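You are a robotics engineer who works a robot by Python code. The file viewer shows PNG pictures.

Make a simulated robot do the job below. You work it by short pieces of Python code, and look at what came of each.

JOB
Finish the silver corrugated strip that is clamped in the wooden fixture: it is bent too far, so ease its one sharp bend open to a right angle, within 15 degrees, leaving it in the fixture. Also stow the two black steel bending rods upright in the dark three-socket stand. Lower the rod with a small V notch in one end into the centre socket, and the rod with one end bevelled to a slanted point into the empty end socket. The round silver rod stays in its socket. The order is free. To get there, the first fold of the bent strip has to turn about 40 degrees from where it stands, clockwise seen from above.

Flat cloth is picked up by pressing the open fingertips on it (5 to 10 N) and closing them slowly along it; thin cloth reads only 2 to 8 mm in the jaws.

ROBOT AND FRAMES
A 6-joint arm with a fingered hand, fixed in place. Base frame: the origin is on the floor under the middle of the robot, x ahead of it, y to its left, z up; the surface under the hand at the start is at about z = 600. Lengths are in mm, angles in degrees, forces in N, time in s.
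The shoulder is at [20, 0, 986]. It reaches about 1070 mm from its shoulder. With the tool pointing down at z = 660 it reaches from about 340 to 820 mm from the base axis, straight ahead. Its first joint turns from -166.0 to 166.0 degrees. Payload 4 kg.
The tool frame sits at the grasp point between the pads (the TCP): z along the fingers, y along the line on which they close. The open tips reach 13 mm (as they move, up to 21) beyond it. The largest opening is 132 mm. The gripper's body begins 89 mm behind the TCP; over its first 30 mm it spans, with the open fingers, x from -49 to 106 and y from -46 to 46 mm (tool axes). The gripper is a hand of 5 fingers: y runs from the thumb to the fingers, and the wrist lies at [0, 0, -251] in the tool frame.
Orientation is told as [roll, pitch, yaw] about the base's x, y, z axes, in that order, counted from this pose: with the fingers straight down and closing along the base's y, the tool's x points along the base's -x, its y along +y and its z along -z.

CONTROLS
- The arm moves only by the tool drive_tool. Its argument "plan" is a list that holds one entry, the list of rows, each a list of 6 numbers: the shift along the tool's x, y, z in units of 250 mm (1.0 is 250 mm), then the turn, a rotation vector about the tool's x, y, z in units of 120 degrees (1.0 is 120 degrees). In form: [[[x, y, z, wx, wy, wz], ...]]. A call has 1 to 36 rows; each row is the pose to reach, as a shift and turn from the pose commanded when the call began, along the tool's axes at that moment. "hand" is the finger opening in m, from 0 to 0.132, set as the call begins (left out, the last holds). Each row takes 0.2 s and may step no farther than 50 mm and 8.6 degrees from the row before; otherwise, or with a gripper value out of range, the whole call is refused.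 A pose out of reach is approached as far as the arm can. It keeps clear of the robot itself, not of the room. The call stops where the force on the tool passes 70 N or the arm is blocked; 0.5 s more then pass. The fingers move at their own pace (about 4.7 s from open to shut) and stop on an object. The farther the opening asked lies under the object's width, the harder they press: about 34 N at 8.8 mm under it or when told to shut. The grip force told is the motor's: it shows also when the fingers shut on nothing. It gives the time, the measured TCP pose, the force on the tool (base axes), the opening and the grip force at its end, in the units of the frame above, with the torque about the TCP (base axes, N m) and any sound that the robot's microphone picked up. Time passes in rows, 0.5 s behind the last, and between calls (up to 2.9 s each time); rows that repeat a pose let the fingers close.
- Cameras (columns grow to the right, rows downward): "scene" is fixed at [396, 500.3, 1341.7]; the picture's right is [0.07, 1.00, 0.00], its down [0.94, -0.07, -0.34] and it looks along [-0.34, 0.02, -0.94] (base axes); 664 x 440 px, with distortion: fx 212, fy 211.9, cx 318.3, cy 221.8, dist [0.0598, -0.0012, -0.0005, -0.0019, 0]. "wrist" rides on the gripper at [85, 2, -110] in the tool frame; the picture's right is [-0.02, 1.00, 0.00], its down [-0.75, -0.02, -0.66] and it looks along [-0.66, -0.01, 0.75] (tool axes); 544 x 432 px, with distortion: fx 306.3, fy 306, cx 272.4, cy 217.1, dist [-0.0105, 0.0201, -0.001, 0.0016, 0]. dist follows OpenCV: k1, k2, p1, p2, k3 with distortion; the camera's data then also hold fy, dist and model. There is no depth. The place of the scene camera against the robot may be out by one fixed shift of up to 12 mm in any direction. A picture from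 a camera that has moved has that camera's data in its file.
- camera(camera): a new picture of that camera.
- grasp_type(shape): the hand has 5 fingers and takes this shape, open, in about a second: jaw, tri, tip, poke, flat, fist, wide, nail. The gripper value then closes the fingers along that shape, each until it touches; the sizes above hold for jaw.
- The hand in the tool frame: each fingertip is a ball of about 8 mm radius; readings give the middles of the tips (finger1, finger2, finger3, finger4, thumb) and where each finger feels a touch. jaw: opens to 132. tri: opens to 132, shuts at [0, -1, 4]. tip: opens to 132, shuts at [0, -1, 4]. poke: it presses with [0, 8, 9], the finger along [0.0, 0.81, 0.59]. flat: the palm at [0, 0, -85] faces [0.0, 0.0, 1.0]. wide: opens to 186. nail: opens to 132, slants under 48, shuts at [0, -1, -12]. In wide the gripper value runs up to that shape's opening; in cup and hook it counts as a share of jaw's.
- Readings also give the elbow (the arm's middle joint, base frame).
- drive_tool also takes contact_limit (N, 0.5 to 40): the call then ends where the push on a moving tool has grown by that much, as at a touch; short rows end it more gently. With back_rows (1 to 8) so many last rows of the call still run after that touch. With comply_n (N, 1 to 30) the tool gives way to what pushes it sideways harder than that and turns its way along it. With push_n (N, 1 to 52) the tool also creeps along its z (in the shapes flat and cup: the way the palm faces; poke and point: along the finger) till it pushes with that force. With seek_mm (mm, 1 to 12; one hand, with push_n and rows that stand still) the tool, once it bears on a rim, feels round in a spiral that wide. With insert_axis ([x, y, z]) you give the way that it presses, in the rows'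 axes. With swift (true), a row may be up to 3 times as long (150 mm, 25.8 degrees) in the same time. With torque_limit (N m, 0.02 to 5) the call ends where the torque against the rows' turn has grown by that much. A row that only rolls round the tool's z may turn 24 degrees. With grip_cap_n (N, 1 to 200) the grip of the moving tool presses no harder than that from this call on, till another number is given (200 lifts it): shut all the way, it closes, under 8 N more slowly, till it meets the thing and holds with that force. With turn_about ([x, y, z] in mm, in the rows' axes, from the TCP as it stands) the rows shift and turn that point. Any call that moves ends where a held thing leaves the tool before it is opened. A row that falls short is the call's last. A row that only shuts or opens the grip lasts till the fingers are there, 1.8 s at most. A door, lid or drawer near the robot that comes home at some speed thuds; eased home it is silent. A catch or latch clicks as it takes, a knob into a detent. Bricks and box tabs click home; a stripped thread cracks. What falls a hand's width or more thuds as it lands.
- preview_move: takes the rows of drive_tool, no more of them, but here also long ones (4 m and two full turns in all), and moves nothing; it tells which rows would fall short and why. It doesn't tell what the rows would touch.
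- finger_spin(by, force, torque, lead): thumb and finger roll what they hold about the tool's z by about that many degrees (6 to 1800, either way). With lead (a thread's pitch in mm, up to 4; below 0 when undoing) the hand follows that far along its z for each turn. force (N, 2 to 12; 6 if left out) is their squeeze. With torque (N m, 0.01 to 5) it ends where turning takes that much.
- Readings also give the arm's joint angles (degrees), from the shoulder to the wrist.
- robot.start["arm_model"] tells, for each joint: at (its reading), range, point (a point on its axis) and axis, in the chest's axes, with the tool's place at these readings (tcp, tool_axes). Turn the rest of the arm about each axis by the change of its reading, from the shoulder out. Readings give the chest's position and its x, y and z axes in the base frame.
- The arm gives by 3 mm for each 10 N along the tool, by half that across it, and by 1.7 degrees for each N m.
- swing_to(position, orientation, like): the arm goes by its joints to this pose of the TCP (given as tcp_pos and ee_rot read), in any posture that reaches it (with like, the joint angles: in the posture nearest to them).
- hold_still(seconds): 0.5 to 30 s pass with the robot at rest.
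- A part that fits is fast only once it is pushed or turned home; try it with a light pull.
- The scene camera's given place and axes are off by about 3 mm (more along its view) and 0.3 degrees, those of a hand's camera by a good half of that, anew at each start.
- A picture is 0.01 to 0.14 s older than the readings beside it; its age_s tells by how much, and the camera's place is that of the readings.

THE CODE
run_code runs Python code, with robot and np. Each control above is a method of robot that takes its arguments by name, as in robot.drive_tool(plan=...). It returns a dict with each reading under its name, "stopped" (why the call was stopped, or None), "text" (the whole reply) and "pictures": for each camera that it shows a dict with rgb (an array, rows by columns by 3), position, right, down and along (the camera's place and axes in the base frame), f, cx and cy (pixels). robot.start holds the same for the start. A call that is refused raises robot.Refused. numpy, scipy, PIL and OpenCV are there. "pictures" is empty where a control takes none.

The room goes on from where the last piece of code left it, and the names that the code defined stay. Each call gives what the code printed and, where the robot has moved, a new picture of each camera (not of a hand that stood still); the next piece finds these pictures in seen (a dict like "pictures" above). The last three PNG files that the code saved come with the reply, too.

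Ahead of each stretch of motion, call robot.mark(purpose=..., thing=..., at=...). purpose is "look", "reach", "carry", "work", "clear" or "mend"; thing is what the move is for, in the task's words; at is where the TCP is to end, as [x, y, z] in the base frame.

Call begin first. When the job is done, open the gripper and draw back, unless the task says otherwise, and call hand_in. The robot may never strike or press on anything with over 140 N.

Request:
begin()

```text
The code runs in /workdir/runs/start0.
time_s: 0.0
tcp_pos: [117.3, 433.3, 1012.1]
ee_rot: [0.0, 0.0, 0.0]
force: [-1.3, -0.7, -0.2]
ft_torque: [0.0, 0.03, 0.0]
opening: 131.8
gripper_force: 0.0
shape: jaw
fingertips: [[34.8, 74.2, 4.4], [12.1, 74.5, 4.9], [-11.7, 73.6, 5.2], [-35.0, 73.4, 5.4], [-0.2, -75.8, 3.3]]
joint angles: [-77.3, 10.6, 0.0, 112.8, 0.0, 56.6, -12.6]
elbow: [45.9, 121.4, 1427.1]
chest position: [-0.0, 0.7, 985.0]
chest axes: [[1.0, 0.0, 0.0], [0.0, 1.0, 0.0], [0.0, 0.0, 1.0]]
at 0 s; pictures: scene, wrist
```

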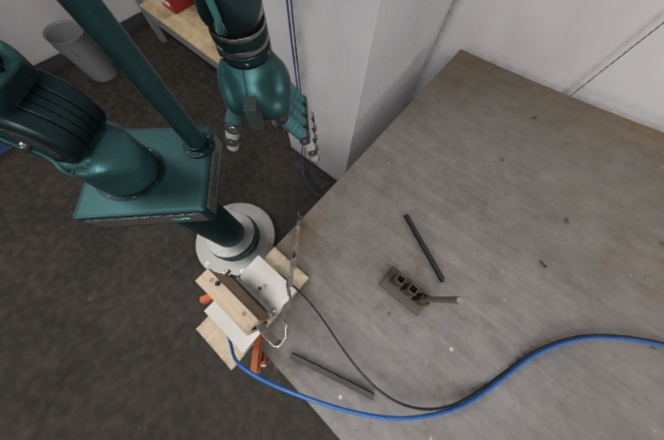

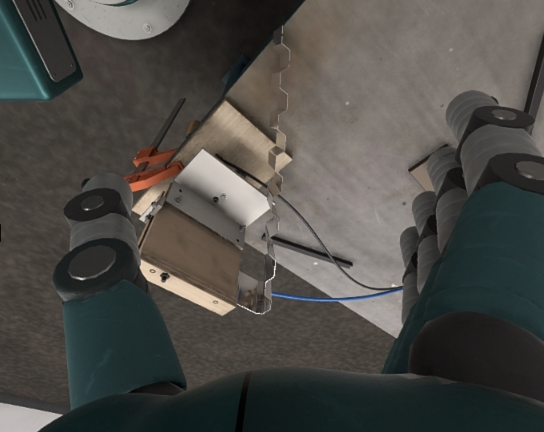

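```python
import cv2, json
from PIL import Image
s=robot.start
print(s.keys())
for k,v in s.items():
    if k not in('pictures','text'): print(k,v)
for n,p in s['pictures'].items():
    print(n,{k:(v if k!='rgb' else v.shape) for k,v in p.items()})
def crop(p,x0,y0,x1,y1,sc,name):
    im=p['rgb'][y0:y1,x0:x1]
    im=cv2.resize(im,None,fx=sc,fy=sc,interpolation=cv2.INTER_CUBIC)
    Image.fromarray(im).save(name)
P=s['pictures']
crop(P['scene'],180,195,340,385,6,'a.png')
crop(P['scene'],360,195,490,330,7,'b.png')
crop(P['wrist'],110,10,370,330,3.5,'c.png')
```

```text
dict_keys(['stopped', 'text', 'time_s', 'tcp_pos', 'ee_rot', 'force', 'ft_torque', 'opening', 'gripper_force', 'shape', 'fingertips', 'joint angles', 'elbow', 'chest position', 'chest axes', 'pictures', 'arm_model'])
stopped None
time_s 0.0
tcp_pos [117.3, 433.3, 1012.1]
ee_rot [0.0, 0.0, 0.0]
force [-1.3, -0.7, -0.2]
ft_torque [0.0, 0.03, 0.0]
opening 131.8
gripper_force 0.0
shape jaw
fingertips [[34.8, 74.2, 4.4], [12.1, 74.5, 4.9], [-11.7, 73.6, 5.2], [-35.0, 73.4, 5.4], [-0.2, -75.8, 3.3]]
joint angles [-77.3, 10.6, 0.0, 112.8, 0.0, 56.6, -12.6]
elbow [45.9, 121.4, 1427.1]
chest position [-0.0, 0.7, 985.0]
chest axes [[1.0, 0.0, 0.0], [0.0, 1.0, 0.0], [0.0, 0.0, 1.0]]
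arm_model {'at': [-77.32, 10.61, 0.0, 112.82, -0.03, 56.58, -12.65], 'range': [[-164.0, 164.0], [-84.0, 118.0], [0.0, 0.0], [2.0, 147.0], [-84.0, 84.0], [-115.0, 115.0], [-172.0, 172.0]], 'point': [[20.0, 0.0, -176.1], [20.0, 0.0, 0.0], [25.5, 24.5, 134.1], [47.1, 120.4, 439.5], [102.0, 364.5, 322.7], [117.4, 433.0, 276.4], [117.4, 433.0, 206.4]], 'axis': [[0.0, 0.0, -1.0], [-0.9756, 0.2195, 0.0], [0.0, 0.0, 0.0], [-0.9756, 0.2195, 0.0], [-0.121, -0.5375, -0.8346], [-0.9757, 0.2191, 0.0003], [-0.0004, -0.0001, -1.0]], 'slides': [False, False, False, False, False, False, False], 'tcp': [117.3, 432.9, 25.0], 'tool_axes': [[-1.0, 0.0002, 0.0004], [0.0002, 1.0, -0.0001], [-0.0004, -0.0001, -1.0]]}
scene {'position': array([ 396. ,  500.3, 1341.7]), 'right': array([0.0711, 0.9975, 0.    ]), 'down': array([ 0.9395, -0.067 , -0.3358]), 'along': array([-0.335 ,  0.0239, -0.9419]), 'f': 212.0, 'cx': 318.3, 'cy': 221.8, 'fy': 211.9, 'dist': array([ 0.0598, -0.0012, -0.0005, -0.0019,  0.    ]), 'model': 'radial', 'age_s': 0.041, 'rgb': (440, 664, 3)}
wrist {'position': array([  33.4,  435.5, 1118.9]), 'right': array([ 0.0199,  0.9998, -0.0011]), 'down': array([ 0.7522, -0.0142,  0.6589]), 'along': array([ 0.6587, -0.0139, -0.7522]), 'f': 306.3, 'cx': 272.4, 'cy': 217.1, 'fy': 306.0, 'dist': array([-0.0105,  0.0201, -0.001 ,  0.0016,  0.    ]), 'model': 'radial', 'age_s': 0.019, 'rgb': (432, 544, 3)}
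at 0 s; pictures: a.png, b.png, c.png
```

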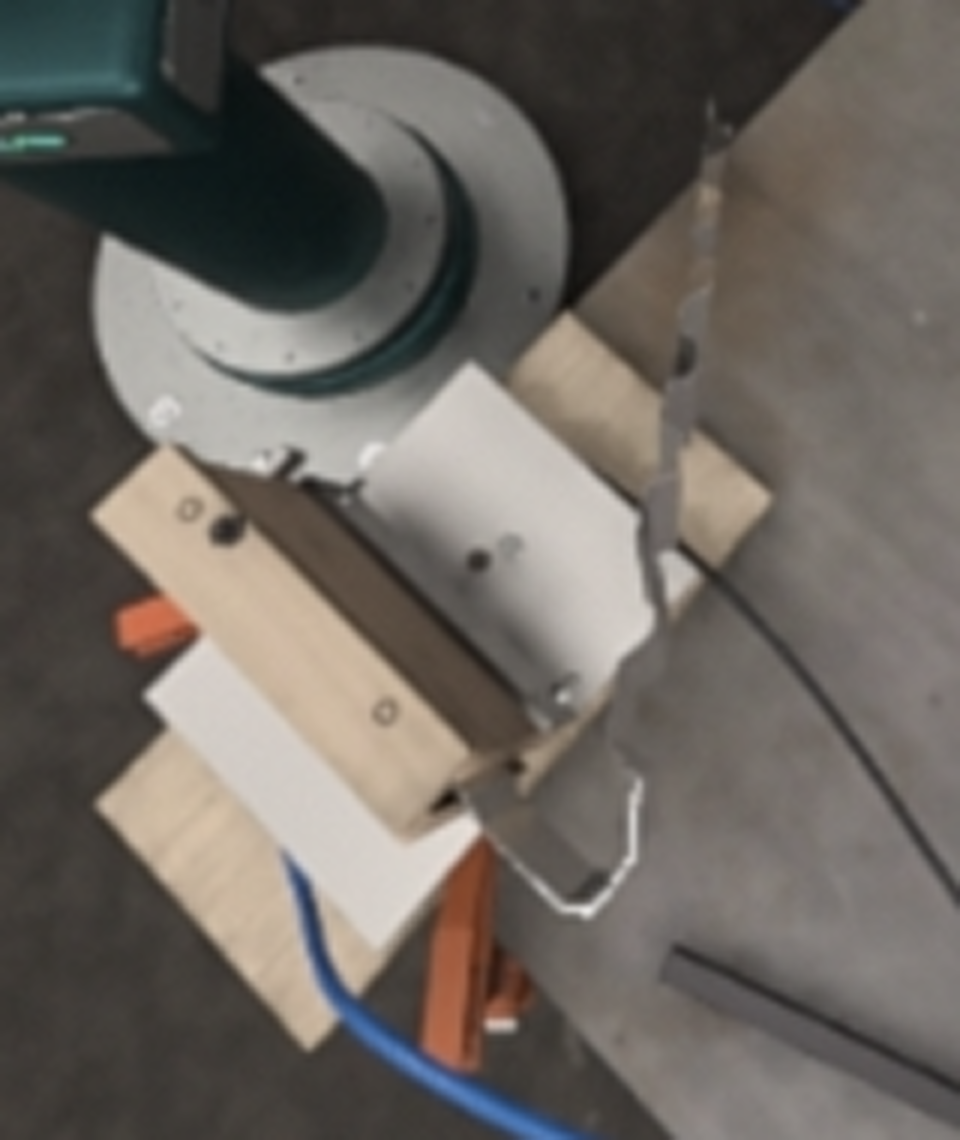

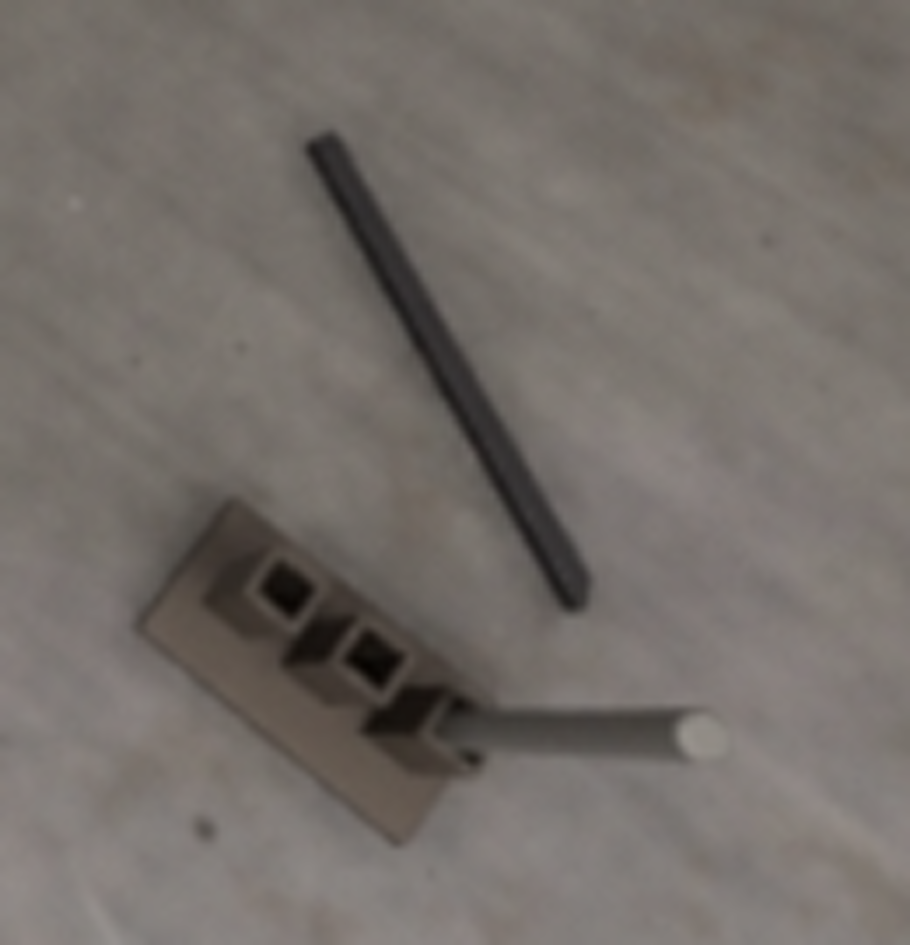

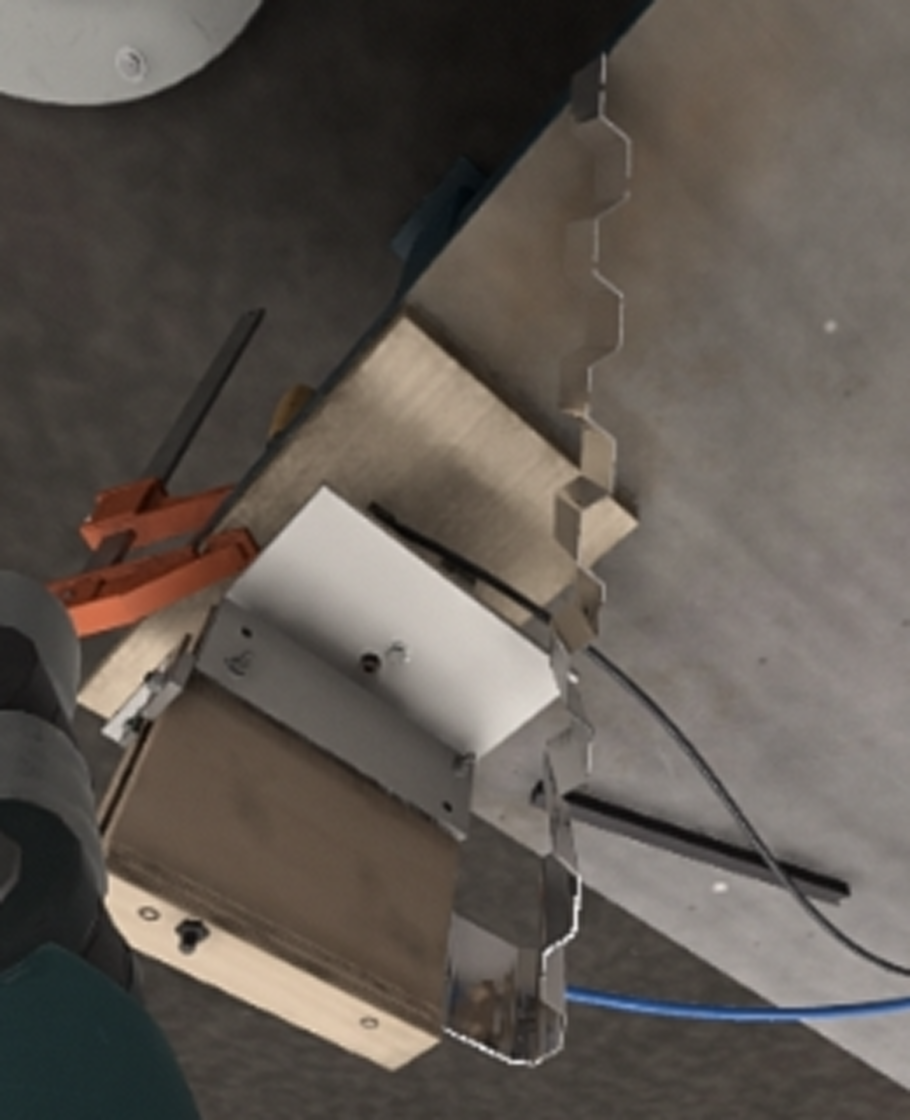

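```python
np.set_printoptions(precision=1,suppress=True)
def K(p): return np.array([[p['f'],0,p['cx']],[0,p.get('fy',p['f']),p['cy']],[0,0,1.]])
def Rc(p): return np.array([p['right'],p['down'],p['along']],float)
def ray(p,u,v):
    x=cv2.undistortPointsIter(np.array([[[u,v]]],float),K(p),np.array(p['dist'],float),None,None,(3,100,1e-9))[0,0]
    d=Rc(p).T@np.array([x[0],x[1],1.]); return np.array(p['position'],float),d/np.linalg.norm(d)
def onz(p,u,v,z):
    o,d=ray(p,u,v); return o+d*(z-o[2])/d[2]
def proj(p,X):
    X=np.atleast_2d(np.array(X,float)); Y=(X-p['position'])@Rc(p).T
    return cv2.projectPoints(Y,np.zeros(3),np.zeros(3),K(p),np.array(p['dist'],float))[0][:,0]
def tri(*obs):
    A=np.zeros((3,3));b=np.zeros(3);rs=[]
    for p,u,v in obs:
        o,d=ray(p,u,v);M=np.eye(3)-np.outer(d,d);A+=M;b+=M@o;rs.append((o,M))
    X=np.linalg.solve(A,b);return X,[round(float(np.linalg.norm(M@(X-o))),1) for o,M in rs]
S0,W0=P['scene'],P['wrist']
def cv_(x0,y0,sc): return lambda u,v:(x0+(u+.5)/sc-.5,y0+(v+.5)/sc-.5)
a=cv_(180,195,6);b=cv_(360,195,7);c=cv_(110,10,3.5)
for n,pa,pc in [('board corner',(772,495),(637,520)),('board corner2',(570,311),(405,316)),('white corner',(472,361),(324,487)),('screw1',(190,510),(149,913)),('screw2',(386,711),(369,1022)),('bend',(585,912),(535,1063)),('strip exit',(460,800),(445,1030)),('tip',(711,100),(604,55)),('rod end',(678,948),(535,787)),('wood c',(412,842),(393,1071)),('fold',(635,855),(563,1048)),('fold2',(638,785),(563,1020))]:
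    print(n,*tri((S0,*a(*pa)),(W0,*c(*pc))))
for n,pb in [('rodA1',(320,140)),('rodA2',(578,605)),('st1',(232,497)),('st2',(138,627)),('st3',(400,845))]:
    print(n,onz(S0,*b(*pb),606))
print(onz(S0,292,355,606),onz(S0,373,396,606))
crop(S0,280,340,390,410,9,'a.png')
crop(W0,250,220,370,285,8,'b.png')
crop(W0,220,220,300,330,9,'c.png')
```

```text
board corner [329.7 468.4 612.5] [3.2, 3.2]
board corner2 [217.5 357.2 614.7] [3.2, 3.2]
white corner [260.1 325.5 698.9] [2.1, 2.1]
screw1 [341.2 275.4 868.2] [1.2, 1.2]
screw2 [412.6 346.8 868.3] [1.6, 1.6]
bend [480.2 410.8 847. ] [0.7, 0.7]
strip exit [442.8 371.3 853.5] [0.9, 0.9]
tip [108.1 448.  655.2] [2.0, 2.0]
rod end [541.8 407.3 599.3] [6.0, 6.0]
wood c [452.4 354.1 866.2] [4.5, 4.5]
fold [465.  426.  848.4] [2.5, 2.5]
fold2 [444.2 426.8 847.3] [2.8, 2.8]
rodA1 [129.  842.1 606. ]
rodA2 [369.6 910.8 606. ]
st1 [310.4 760.7 606. ]
st2 [367.3 704.9 606. ]
st3 [466.  804.3 606. ]
[545.8 412.2 606. ] [655.8 634.2 606. ]
at 0 s; pictures: a.png, b.png, c.png
```

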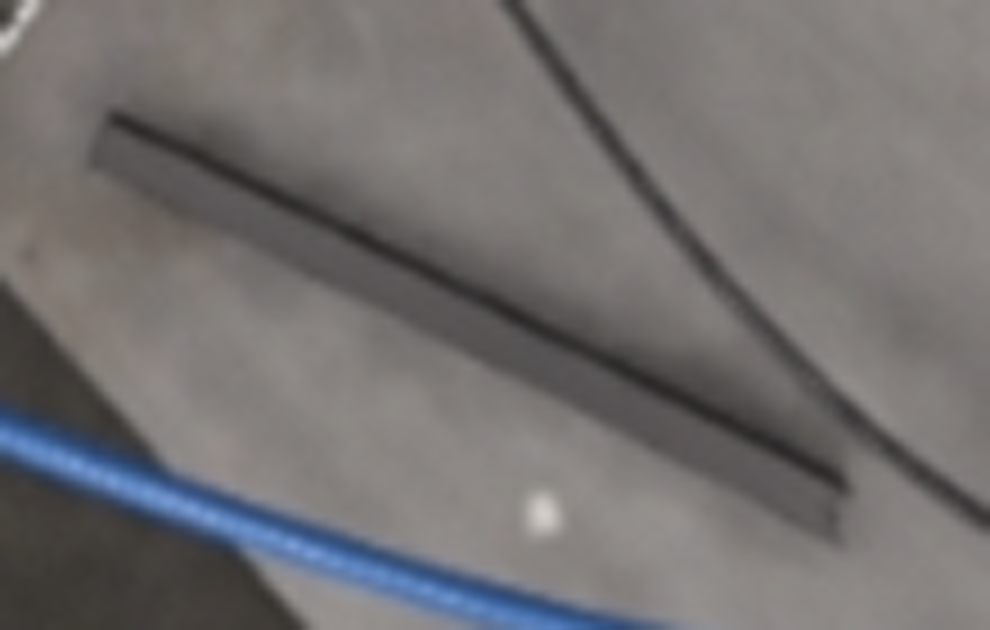

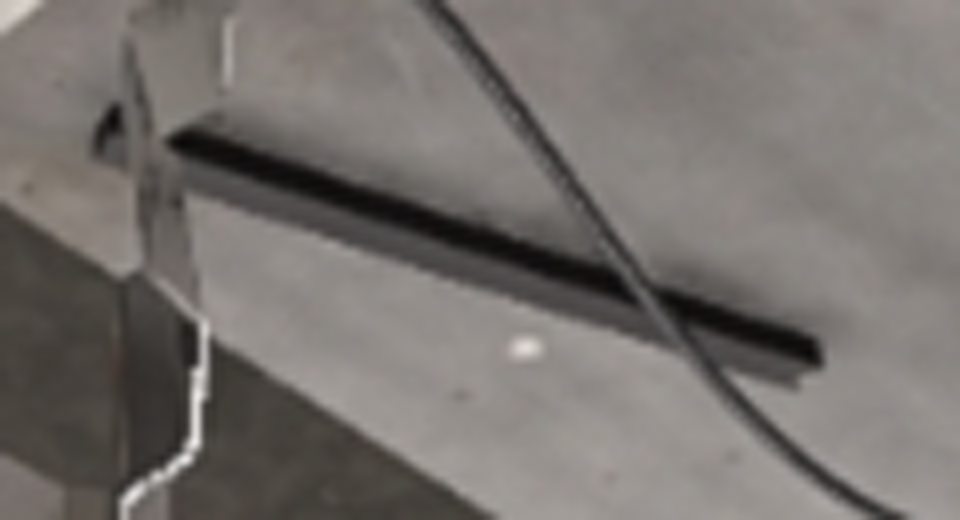

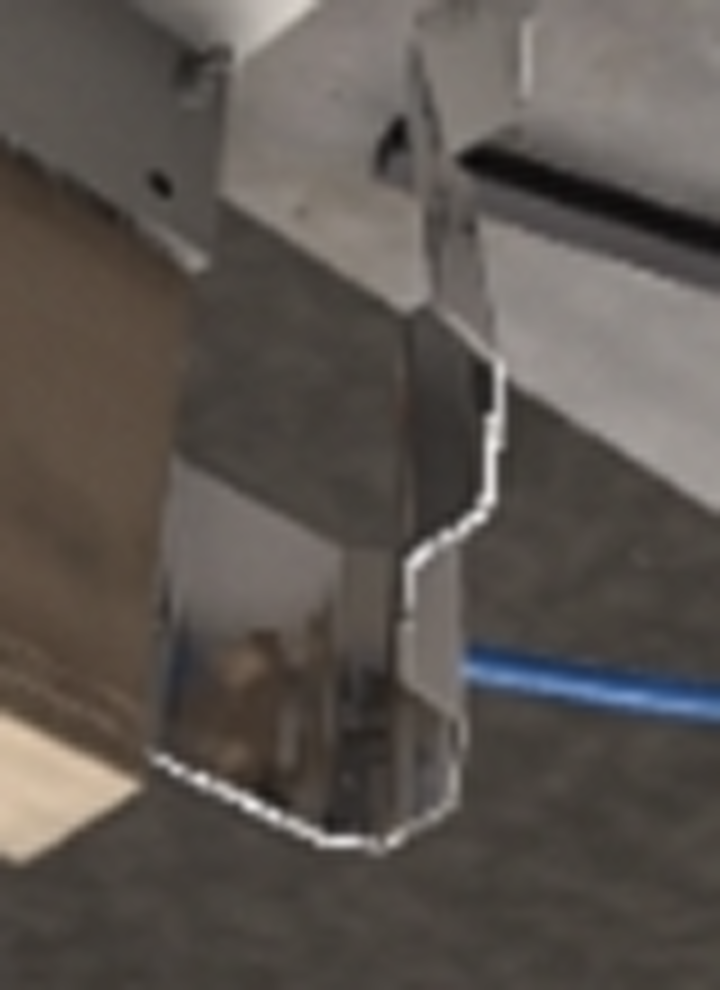

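```python
def ortho(p,z,x0,x1,y0,y1,sc,name=None,grid=50):
    xs=np.arange(x0,x1,1/sc);ys=np.arange(y0,y1,1/sc)
    X,Y=np.meshgrid(xs,ys,indexing='ij')  # rows: x (down), cols: y (right)
    uv=proj(p,np.stack([X.ravel(),Y.ravel(),np.full(X.size,z)],1)).reshape(*X.shape,2).astype(np.float32)
    im=cv2.remap(p['rgb'],uv[...,0],uv[...,1],cv2.INTER_CUBIC).copy()
    if grid:
        for x in range(int(np.ceil(x0/grid))*grid,int(x1),grid):
            for y in range(int(np.ceil(y0/grid))*grid,int(y1),grid):
                cv2.drawMarker(im,(int((y-y0)*sc),int((x-x0)*sc)),(0,255,0),cv2.MARKER_CROSS,5)
            cv2.putText(im,str(x),(2,int((x-x0)*sc)+4),0,.4,(255,255,0))
        for y in range(int(np.ceil(y0/grid))*grid,int(y1),grid):
            cv2.putText(im,str(y),(int((y-y0)*sc)-12,12),0,.4,(255,255,0))
    if name: Image.fromarray(im).save(name)
    return im
i1=ortho(S0,849,130,520,330,510,3);i2=ortho(W0,849,130,520,330,510,3)
Image.fromarray(np.hstack([i1,i2])).save('a.png')
for pc in [(445,1030),(515,1061),(535,1063),(563,1048),(563,1020),(545,1003),(545,957),(577,932),(579,877),(551,852),(547,745),(590,735),(600,640),(600,588),(579,565),(580,512),(611,490),(613,440),(588,412),(590,372),(621,346),(622,296),(595,270),(597,218),(628,195),(628,140),(603,117),(604,55)]:
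    print(pc,onz(W0,*c(*pc),849))
print()
for pa in [(460,800),(560,905),(585,912),(635,855),(638,785),(615,745),(618,665),(660,620),(640,520),(665,420),(680,310),(711,100)]:
    print(pa,onz(S0,*a(*pa),849))
```

```text
(445, 1030) [449.3 371.2 849. ]
(515, 1061) [475.2 401.1 849. ]
(535, 1063) [477.1 410.3 849. ]
(563, 1048) [464.7 423.5 849. ]
(563, 1020) [442.3 424.1 849. ]
(545, 1003) [429.3 416.6 849. ]
(545, 957) [396.5 417.8 849. ]
(577, 932) [380.2 431.3 849. ]
(579, 877) [346.5 432.5 849. ]
(551, 852) [332.2 422.3 849. ]
(547, 745) [278.2 422.6 849. ]
(590, 735) [273.9 437.3 849. ]
(600, 640) [234.1 440.7 849. ]
(600, 588) [214.7 440.7 849. ]
(579, 565) [206.4 434.5 849. ]
(580, 512) [188.7 435.  849. ]
(611, 490) [181.9 443.8 849. ]
(613, 440) [166.8 444.3 849. ]
(588, 412) [158.6 437.6 849. ]
(590, 372) [147.6 438.2 849. ]
(621, 346) [140.9 446.1 849. ]
(622, 296) [128.3 446.2 849. ]
(595, 270) [122.  439.6 849. ]
(597, 218) [110.1 440.1 849. ]
(628, 195) [105.2 447.3 849. ]
(628, 140) [ 93.6 447.1 849. ]
(603, 117) [ 88.9 441.4 849. ]
(604, 55) [ 77.1 441.6 849. ]

(460, 800) [443.2 369.1 849. ]
(560, 905) [477.1 403.6 849. ]
(585, 912) [479.8 411.9 849. ]
(635, 855) [464.7 428.6 849. ]
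(638, 785) [443.8 429.8 849. ]
(615, 745) [430.7 421.9 849. ]
(618, 665) [405.2 423.1 849. ]
(660, 620) [391.4 438.3 849. ]
(640, 520) [356.2 431.6 849. ]
(665, 420) [320.2 441.6 849. ]
(680, 310) [277.8 448.6 849. ]
(711, 100) [189.1 464.2 849. ]
at 0 s; pictures: a.png
```

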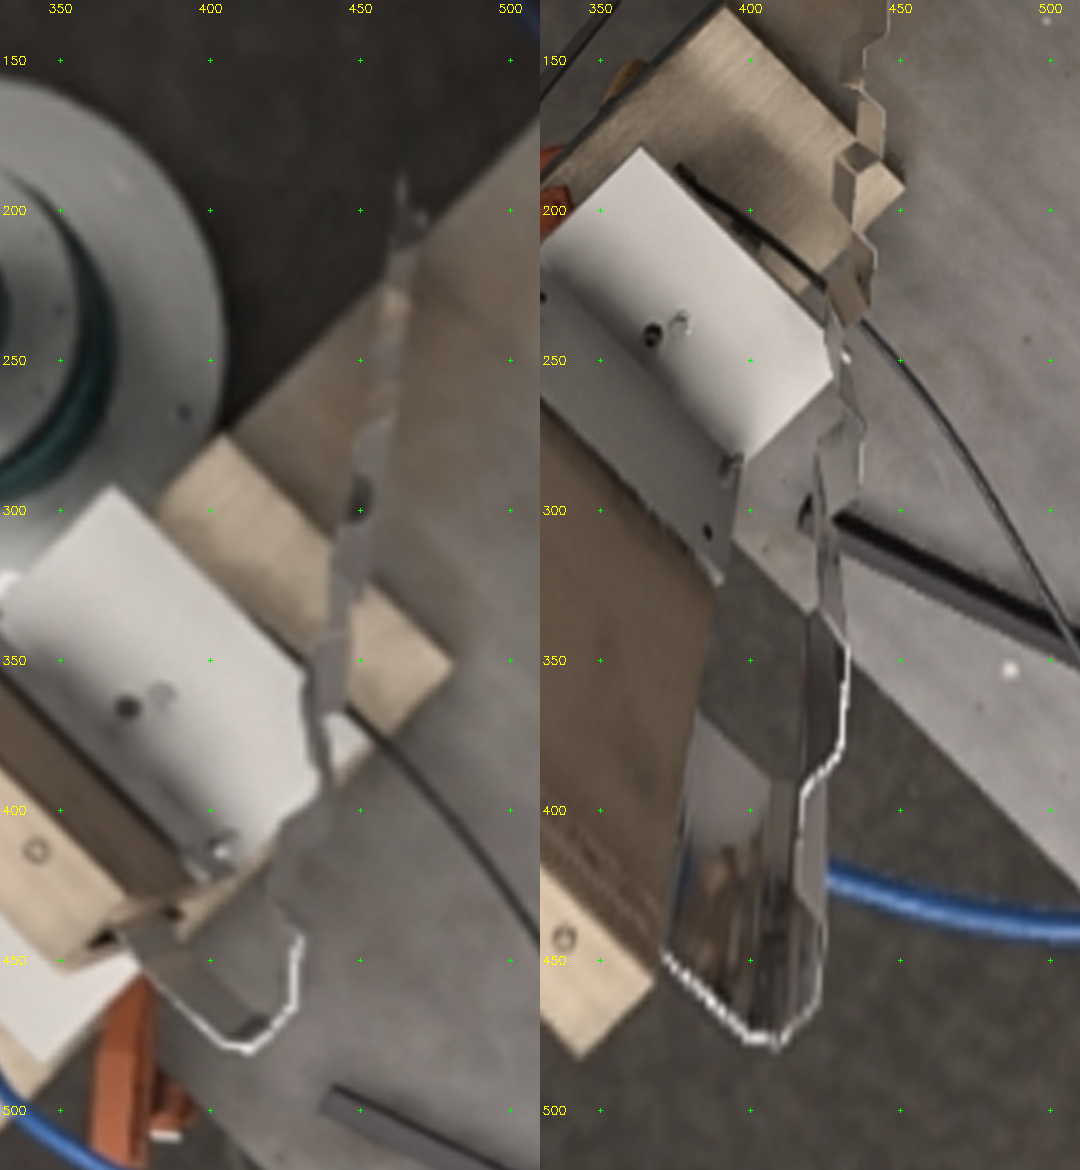

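```python
from scipy.spatial.transform import Rotation as Rot, Slerp
from scipy.optimize import least_squares
from scipy.interpolate import CubicSpline, PchipInterpolator
AM=s['arm_model'];CH=np.array(s['chest position'])
R0=np.diag([-1.,1,-1])
def Rof(e): return Rot.from_euler('xyz',e,degrees=True).as_matrix()@R0
def eof(R): return Rot.from_matrix(R@R0).as_euler('xyz',degrees=True)
def fk(q):
    R=np.eye(3);t=np.zeros(3);pts=[]
    for i in range(7):
        p=np.array(AM['point'][i]);ax=np.array(AM['axis'][i]);pts.append(R@p+t+CH)
        if np.linalg.norm(ax)<.5: continue
        Ri=Rot.from_rotvec(ax/np.linalg.norm(ax)*np.radians(q[i]-AM['at'][i])).as_matrix()
        t=t+R@(p-Ri@p);R=R@Ri
    return R@np.array(AM['tcp'])+t+CH,R@np.array(AM['tool_axes']).T,np.array(pts)
IDX=[0,1,3,4,5,6]
def ik(p,R,q0=None):
    q0=np.array(AM['at'] if q0 is None else q0,float)
    lo=np.array(AM['range'])[IDX,0];hi=np.array(AM['range'])[IDX,1]
    def f(x):
        q=np.zeros(7);q[IDX]=x;pp,RR,_=fk(q)
        return np.r_[pp-p,300*Rot.from_matrix(RR@R.T).as_rotvec()]
    r=least_squares(f,np.clip(q0[IDX],lo+.1,hi-.1),bounds=(lo,hi));q=np.zeros(7);q[IDX]=r.x
    return q,float(np.linalg.norm(r.fun))
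def Rdown(h):
    h=np.radians(h);x=np.array([np.cos(h),np.sin(h),0]);z=np.array([0,0,-1.]);return np.stack([x,np.cross(z,x),z],1)
def Rhor(h):
    h=np.radians(h);z=np.array([np.cos(h),np.sin(h),0]);x=np.array([0,0,1.]);return np.stack([x,np.cross(z,x),z],1)
def rt(ax,d): return Rot.from_euler(ax,d,degrees=True).as_matrix()
for n,p,R in [('B',[601,523,613],Rdown(63.6)),('ins',[385,785,730],Rhor(45)),('ins hi',[385,785,830],Rhor(45)),('A',[250,876,613],Rdown(16)),('A2',[170,770,613],Rdown(16))]:
    q,e=ik(np.array(p,float),R);print(n,q,round(e,1),fk(q)[2][[3,5]])
im=cv2.resize(S0['rgb'],None,fx=2,fy=2,interpolation=cv2.INTER_CUBIC)
for X in fk(AM['at'])[2]:
    if (X-S0['position'])@S0['along']>80:
        u,v=proj(S0,X)[0];print(X,u,v);cv2.circle(im,(int(2*u),int(2*v)),4,(255,0,0),-1)
Image.fromarray(im).save('a.png')
b2=cv_(250,220,8);a2=cv_(280,340,9)
print('spot',*tri((S0,*a2(541,513)),(W0,*b2(524,347))))
print('rodB end near top',*tri((S0,*a2(848,492)),(W0,*b2(822,366))))
print('rodB end far top',*tri((S0,*a2(835,545)),(W0,*b2(798,388))))
print('spot2',*tri((S0,451,349.5),(W0,400,280)))
crop(S0,375,255,475,325,10,'b.png')
crop(W0,272,0,544,340,3,'c.png')
```

```text
B [-42.   81.    0.   40.5   0.   58.5  68.3] 0.0 [[ 358.7  305.1 1016.4]
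 [ 601.   522.9  864.4]]
ins [-79.3  83.1   0.   71.1  57.5 -48.1 139.5] 0.0 [[105.1 449.  999.2]
 [207.3 607.2 729.9]]
ins hi [-79.1  71.1   0.   80.6  55.  -46.9 136.2] 0.0 [[ 104.   436.  1093.9]
 [ 207.3  607.2  829.9]]
A [-75.3  93.1   0.   11.5   0.   66.5 149.3] 75.0 [[134.9 437.8 920.4]
 [225.3 782.  869.6]]
A2 [-79.   81.6   0.   39.1   0.   59.4 153. ] 0.0 [[ 107.2  448.  1011.7]
 [ 170.   769.9  864.4]]
[ 20.    0.7 808.9] 128.31727005758242 170.85893645057783
[ 20.    0.7 985. ] 46.74692826843392 118.4911162109203
[  25.5   25.2 1119.1] -68.9087427943964 35.22097140123017
[ 102.   365.2 1307.7] -21.177438142774236 -332.593243776253
[ 117.4  433.7 1261.4] 194.3371922783169 -107.00619752191369
[ 117.4  433.7 1191.4] 235.14035948149888 23.26667090303178
spot [656.8 538.9 592.1] [4.1, 4.1]
rodB end near top [653.2 633.4 604.8] [3.9, 3.9]
rodB end far top [666.  627.6 603.4] [3.8, 3.8]
spot2 [523.4 729.1 772. ] [58.6, 58.6]
at 0 s; pictures: a.png, b.png, c.png
```

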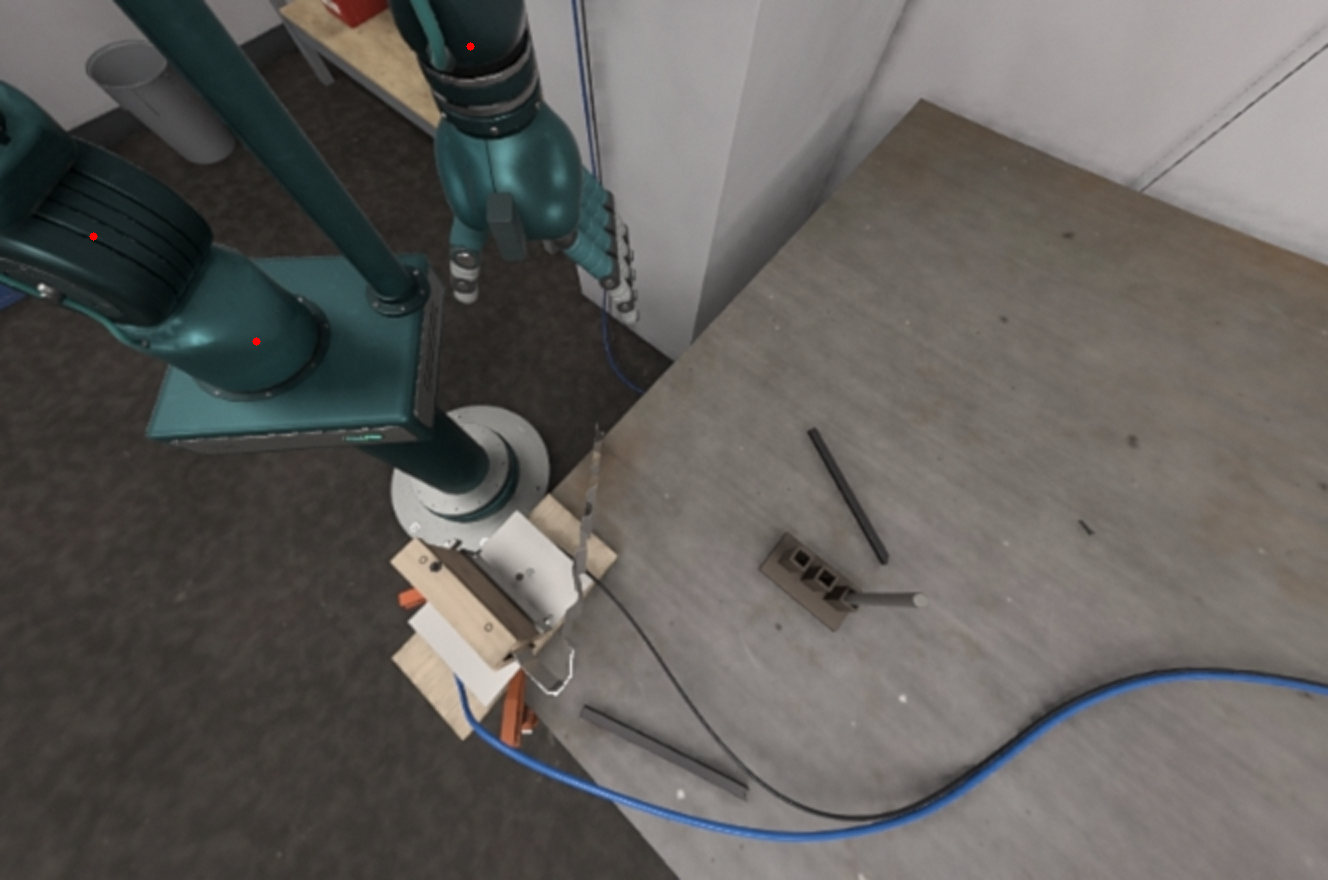

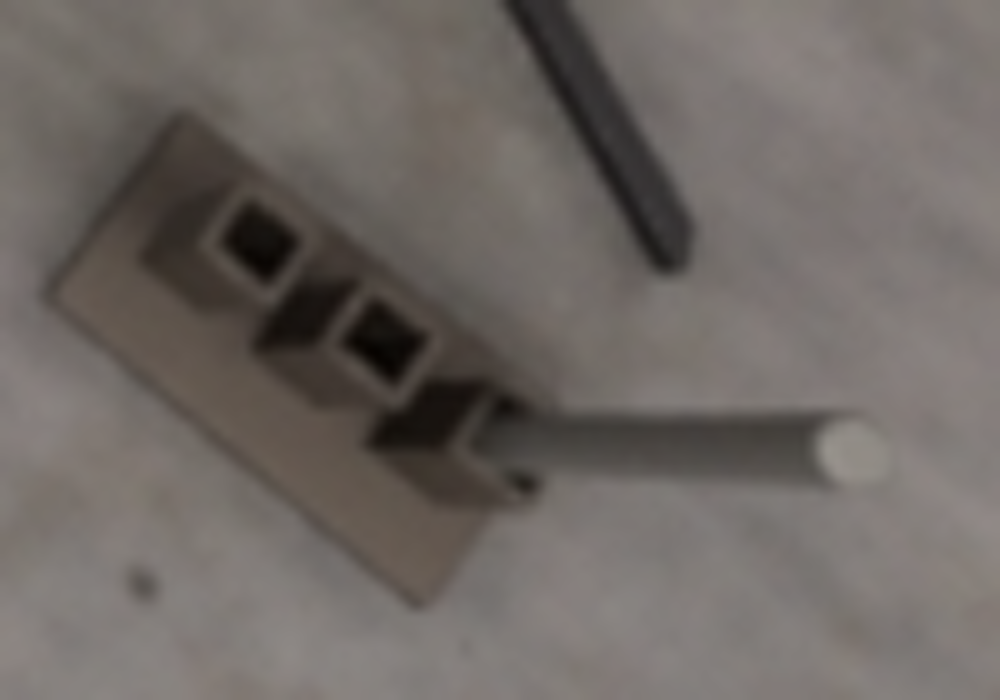

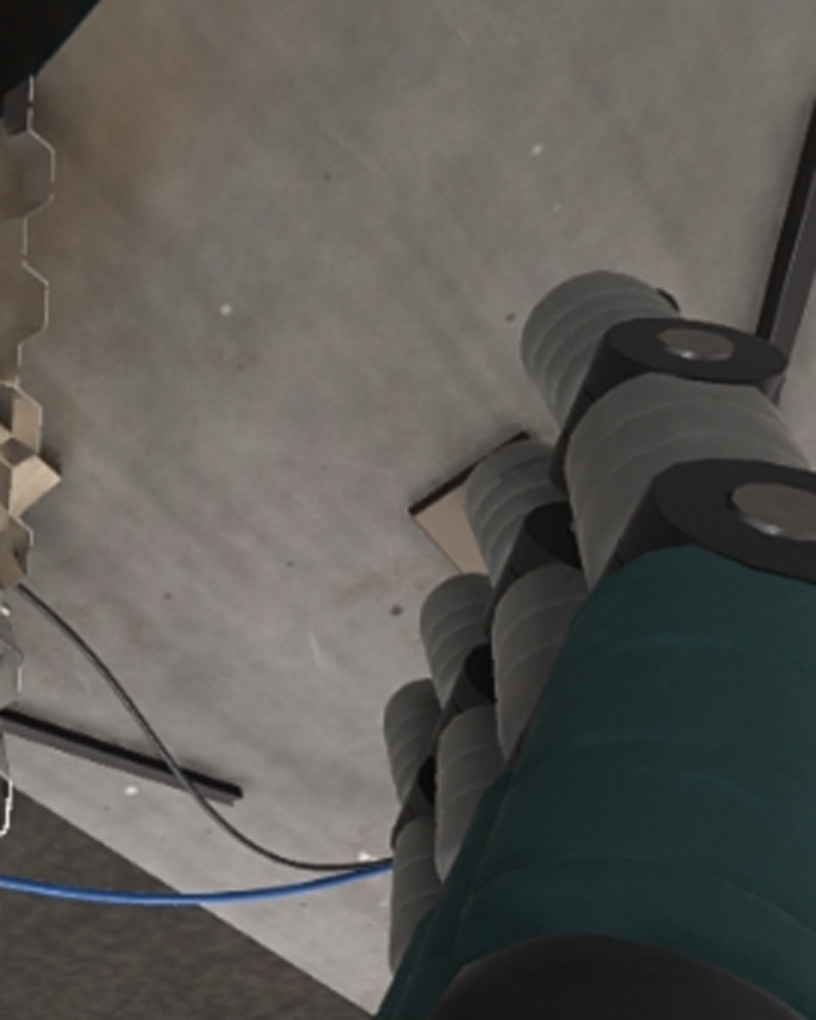

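```python
def curve_match(pa,ca,pb,cb,zr=(585,900)):
    cb=np.array(cb,float);t=np.arange(len(cb));cs=CubicSpline(t,cb)(np.linspace(0,len(cb)-1,1500))
    out=[]
    for u,v in ca:
        zs=np.arange(*zr,1.);X=np.array([onz(pa,u,v,z) for z in zs]);uv=proj(pb,X)
        d=np.linalg.norm(uv[:,None]-cs[None],axis=2).min(1);i=d.argmin();out.append(X[i]);print((u,v),X[i],round(d[i],2))
    return np.array(out)
sb=np.array([(594,578),(630,622),(660,664),(695,714),(750,774),(800,805),(860,818),(910,810)])/2
CB=curve_match(W0,[(279,195),(297,213),(315,236),(331,257),(350,276),(370,286),(390,289)],S0,sb)
sh=np.array([(459,680),(468,720),(500,748),(560,779),(640,809),(720,828),(800,836),(860,832),(920,812)])/2
HB=curve_match(W0,[(273,294),(300,298),(325,300),(350,298),(375,295),(400,290)],S0,sh)
w3=cv_(272,0,3);s10=cv_(375,255,10)
print(*tri((S0,*s10(143,583)),(W0,*w3(396,610))))
print(*tri((S0,*s10(50,297)),(W0,*w3(413,516))))
print(*tri((S0,*s10(186,114)),(W0,*w3(528,438))))
print(*tri((S0,451,349),(W0,*w3(362,856))))
print(*tri((S0,333,247.5),(W0,*w3(226,309))))
```

```text
(279, 195) [368.3 440.3 676. ] 0.05
(297, 213) [410.9 474.1 677. ] 0.03
(315, 236) [460.1 510.4 690. ] 0.05
(331, 257) [514.9 546.6 697. ] 0.09
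(350, 276) [574.9 593.9 700. ] 0.1
(370, 286) [626.1 649.5 690. ] 0.15
(390, 289) [651.4 704.1 681. ] 0.12
(273, 294) [595.8 425.1 730. ] 0.26
(300, 298) [619.3 484.8 725. ] 0.16
(325, 300) [638.7 543.1 718. ] 0.1
(350, 298) [657.2 605.8 701. ] 0.14
(375, 295) [671.  671.6 684. ] 0.24
(400, 290) [681.5 741.  663. ] 0.04
[456.6 718.2 594.8] [4.7, 4.7]
[368.9 702.1 605.2] [3.8, 3.8]
[313.3 757.8 605.2] [4.4, 4.4]
[516.1 711.9 792.9] [64.4, 64.4]
[232.9 561.5 596.4] [3.3, 3.3]
at 0 s; pictures: none, as the robot has not moved
```

```python
cmd={'p':np.array(s['tcp_pos'],float),'R':Rof(s['ee_rot']),'q':np.array(s['joint angles'])}
def path(wps,v=40,w=7,ease=True,start=None):
    p0,Rs=(cmd['p'],cmd['R']) if start is None else start
    ps=np.array([p0]+[np.array(x[0],float) for x in wps]);Rl=[Rs]+[x[1] for x in wps]
    qs=Rot.from_matrix(np.array(Rl)).as_quat()
    for i in range(1,len(qs)):
        if qs[i]@qs[i-1]<0: qs[i]*=-1
    d=[max(np.linalg.norm(ps[i+1]-ps[i])/v,np.degrees(Rot.from_matrix(Rl[i].T@Rl[i+1]).magnitude())/w,1e-3) for i in range(len(ps)-1)]
    t=np.r_[0,np.cumsum(d)];tt=np.linspace(0,t[-1],600)
    fp=PchipInterpolator(t,ps);fq=PchipInterpolator(t,qs)
    pp=fp(tt);rr=Rot.from_quat(fq(tt))
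    ds=np.maximum(np.linalg.norm(np.diff(pp,axis=0),axis=1)/v,np.degrees((rr[:-1].inv()*rr[1:]).magnitude())/w)+1e-9
    S=np.r_[0,np.cumsum(ds)]
    n=int(np.ceil(S[-1]))
    if ease and n>=3:
        n+=2;wt=np.ones(n);wt[[0,-1]]=.34;wt[[1,-2]]=.67
    else: wt=np.ones(max(n,1))
    tk=np.interp(np.cumsum(wt)/wt.sum()*S[-1],S,tt)
    return [(fp(x),Rot.from_quat(fq(x)).as_matrix()) for x in tk]
def rows(poses):
    return [[*map(float,cmd['R'].T@(p-cmd['p'])/250),*map(float,np.degrees(Rot.from_matrix(cmd['R'].T@R).as_rotvec())/120)] for p,R in poses]
def show(r):
    print({k:v for k,v in r.items() if k not in('text','pictures','chest position','chest axes')})
def run(poses,quiet=False,**kw):
    global last
    r=robot.drive_tool(plan=[rows(poses)],**kw);last=r
    if r['stopped'] or 'push_n' in kw or 'comply_n' in kw:
        cmd['p']=np.array(r['tcp_pos'],float);cmd['R']=Rof(r['ee_rot'])
    else: cmd['p'],cmd['R']=np.array(poses[-1][0],float),poses[-1][1]
    cmd['q']=np.array(r['joint angles'])
    if not quiet: show(r);print('aim',poses[-1][0],eof(poses[-1][1]))
    return r
def check(poses,every=3):
    q=cmd['q']
    for i,(p,R) in enumerate(poses):
        q,e=ik(p,R,q)
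        if i%every==0 or i==len(poses)-1 or e>1: print(i,p,q,round(e,1))
def prev(poses): print(robot.preview_move(plan=[rows(poses)])['text'])
def pic(n='wrist'): return robot.camera(camera=n)['pictures'][n]
ps=path([((300,540,945),Rdown(155)),((460,590,890),Rdown(132))])
check(ps);prev(ps)
```

```text
0 [ 127.7  441.1 1008.1] [-76.3  11.8   0.  111.5   0.   56.7 -12.3] 0.0
3 [212.5 496.9 976.5] [-68.8  22.5   0.  100.7   0.   56.8  -8.3] 0.0
6 [314.9 546.  939.7] [-61.6  34.6   0.   85.8   0.   59.7  -1.4] 0.0
9 [422.8 581.3 902.5] [-55.3  47.7   0.   66.1   0.   66.2   7.7] 0.0
11 [460. 590. 890.] [-53.3  52.8   0.   57.6   0.   69.6  11.2] 0.0
would fall short: row 1, 2, 3, 4, 5, 6, 7, 8, 9, 10, 11, 12 (row 1: the arm would meet the robot's body; short by 8.0 mm and 1.0 degrees; another posture of the arm reaches the last pose)
fingertips at the last pose, as now bent (base frame): [[492.0, 665.0, 883.0], [507.0, 648.0, 883.0], [523.0, 630.0, 883.0], [538.0, 613.0, 883.0], [403.0, 539.0, 885.0]]
at 0 s; pictures: scene, wrist
```

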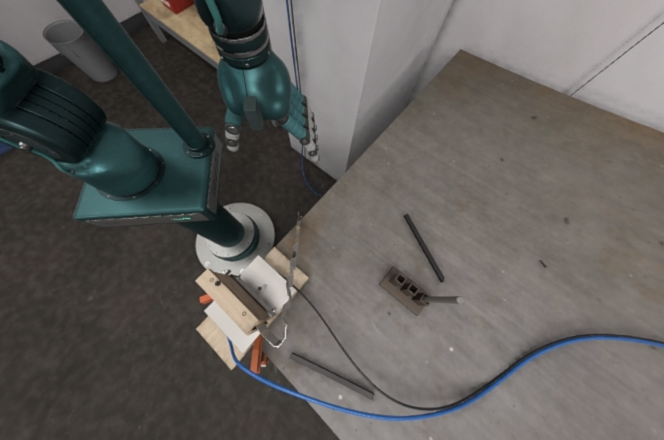

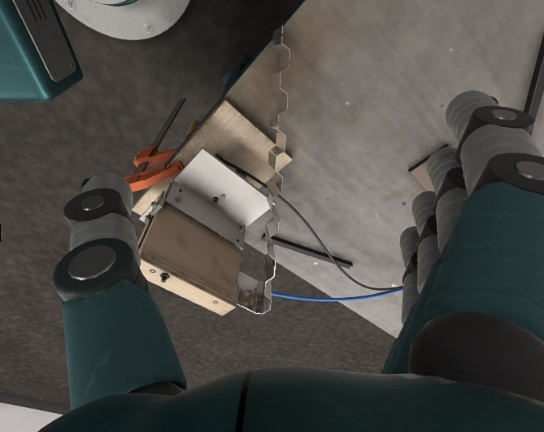

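```python
def pv(poses): return robot.preview_move(plan=[rows(poses)])['text'].split('\n')[0]
p0=cmd['p']
for d in [(10,0,0),(-10,0,0),(0,10,0),(0,-10,0),(0,0,10),(0,0,-10),(0,10,-10),(10,10,-10)]:
    print(d,pv([(p0+np.array(d)*k,cmd['R']) for k in (1,2,4,8)]))
for z in (780,800,820): print(onz(S0,199,147,z))
```

```text
(10, 0, 0) would fall short: row 2, 3, 4 (row 2: the arm would meet the robot's body; short by 8.0 mm and 0.0 degrees; no clear posture reaches the last pose from here; it does with the tool turned by [-15.0, 0.0, 0.0] degrees about the base axes)
(-10, 0, 0) every row is in reach
(0, 10, 0) would fall short: row 1, 2, 3, 4 (row 1: the arm would meet the robot's body; short by 5.0 mm and 0.0 degrees; another posture of the arm reaches the last pose)
(0, -10, 0) every row is in reach
(0, 0, 10) every row is in reach
(0, 0, -10) would fall short: row 2, 3, 4 (row 2: the arm would meet the robot's body; short by 10.0 mm and 0.0 degrees; another posture of the arm reaches the last pose)
(0, 10, -10) would fall short: row 1, 2, 3, 4 (row 1: the arm would meet the robot's body; short by 10.0 mm and 0.0 degrees; another posture of the arm reaches the last pose)
(10, 10, -10) would fall short: row 1, 2, 3, 4 (row 1: the arm would meet the robot's body; short by 13.0 mm and 0.0 degrees; another posture of the arm reaches the last pose)
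[-77.4 161.3 780. ]
[-60.5 173.4 800. ]
[-43.7 185.5 820. ]
at 0 s; pictures: scene, wrist
```

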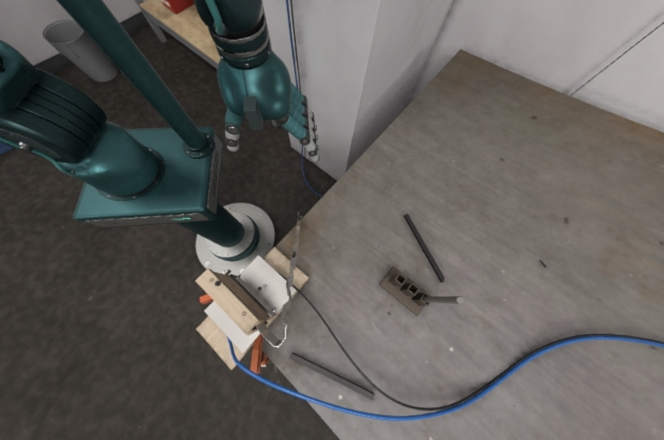

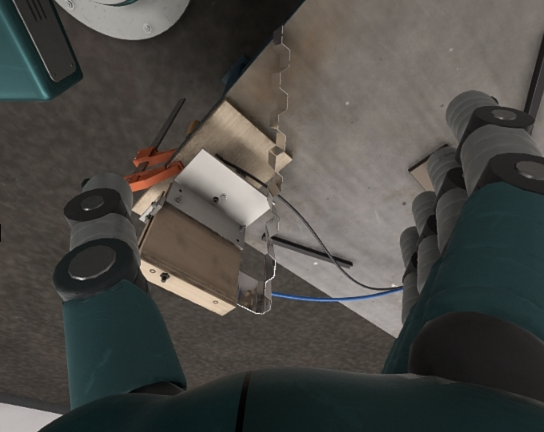

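```python
import re,time
q0=np.array(AM['at'])
def jp(qs,step=3):
    out=[];q=cmd['q'].copy()
    for qq in qs:
        qq=np.array(qq,float);n=max(1,int(np.ceil(np.abs(qq-q).max()/step)))
        for k in range(1,n+1):
            p,R,_=fk(q+(qq-q)*k/n);out.append((p+OFF,Rot.from_matrix(R).as_matrix()))
        q=qq
    return out
OFF=cmd['p']-fk(q0)[0];print(OFF)
t=time.time()
for d in [(20,0,0),(-20,0,0),(0,20,0),(0,-20,0),(0,0,20),(0,0,-20),(-20,10,0),(-10,20,0),(20,-10,0),(20,-20,0),(0,20,20),(20,0,20)]:
    q=q0.copy();q[[0,1,3]]+=d;q[5]-=d[1]+d[2]
    ps=jp([q],1);tx=pv(ps);print(d,ps[-1][0],re.sub(r'row [\d, ]+\(','(',tx))
print(time.time()-t)
```

```text
[ 0.  -0.3  2.1]
(20, 0, 0) [ 259.5  373.9 1012.1] would fall short: (row 5: the arm would meet the robot's body; short by 8.0 mm and 1.0 degrees; another posture of the arm reaches the last pose)
(-20, 0, 0) [ -36.6  440.5 1012.1] would fall short: (row 16: the arm would meet the robot's body; short by 11.0 mm and 1.0 degrees; no clear posture reaches the last pose from here; it does with the tool turned by [6.0, 14.0, 0.0] degrees about the base axes)
(0, 20, 0) [132.1 499.4 843.6] would fall short: (row 1: the arm would meet the robot's body; short by 3.0 mm and 0.0 degrees; another posture of the arm reaches the last pose)
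(0, -20, 0) [  90.7  314.9 1147.2] every row is in reach
(0, 0, 20) [100.8 360.  912.4] every row is in reach
(0, 0, -20) [ 125.3  468.9 1131.5] every row is in reach
(-20, 10, 0) [-41.9 481.4 930.8] would fall short: (row 2: the arm would meet the robot's body; short by 3.0 mm and 0.0 degrees; no clear posture reaches the last pose from here; it does with the tool turned by [-5.0, 14.0, 0.0] degrees about the base axes)
(-10, 20, 0) [ 43.8 511.3 843.6] would fall short: (row 1: the arm would meet the robot's body; short by 3.0 mm and 0.0 degrees; another posture of the arm reaches the last pose)
(20, -10, 0) [ 230.   327.8 1085. ] every row is in reach
(20, -20, 0) [ 194.   271.8 1147.2] every row is in reach
Traceback (most recent call last):
  File "code8", line 16, in <module>
    ps=jp([q],1);tx=pv(ps);print(d,ps[-1][0],re.sub(r'row [\d, ]+\(','(',tx))
                    ~~^^^^
  File "code7", line 2, in pv
    def pv(poses): return robot.preview_move(plan=[rows(poses)])['text'].split('\n')[0]
                          ~~~~~~~~~~~~~~~~~~^^^^^^^^^^^^^^^^^^^^
Refused: the rows must be a list of 1 to 36 entries
at 0 s; pictures: scene, wrist
```

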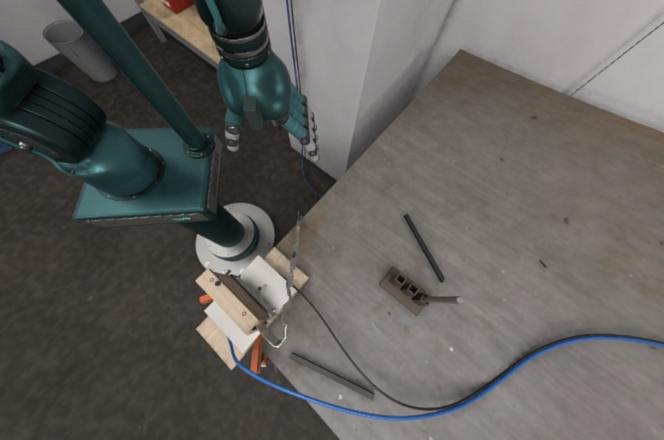

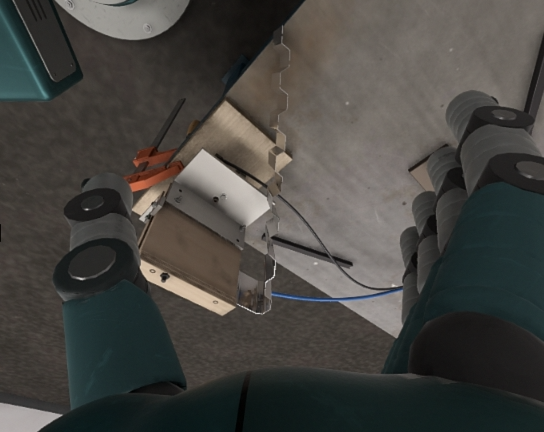

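```python
def Q(j1,j2,j4,j7=-12.6,tilt=0): return np.array([j1,j2,0,j4,0,180-j2-j4-tilt,j7],float)
def PQ(q):
    p,R,_=fk(q);return (p+OFF,Rot.from_matrix(R).as_matrix())
def first(qs):
    tx=pv([PQ(q) for q in qs]);m=re.search(r'\(row (\d+): (.*)',tx)
    return ('free' if not m else (qs[int(m.group(1))-1][[0,1,3]],m.group(2)[:150]))
for j1 in (-70,-60,-50,-45,-40,-35,-30,-20,-10,0):
    qs=[Q(-77,-5,113),Q(j1,-5,113)]+[Q(j1,j2,113-max(0,j2-10)*.9) for j2 in np.arange(4,72,2)]
    print(j1,first(qs))
```

```text
-70 (array([-70. ,  12. , 111.2]), "the arm would meet the robot's body; short by 16.0 mm and 0.0 degrees; another posture of the arm reaches the last pose)")
-60 free
-50 free
-45 free
-40 free
-35 free
-30 free
-20 free
-10 free
0 free
at 0 s; pictures: scene, wrist
```

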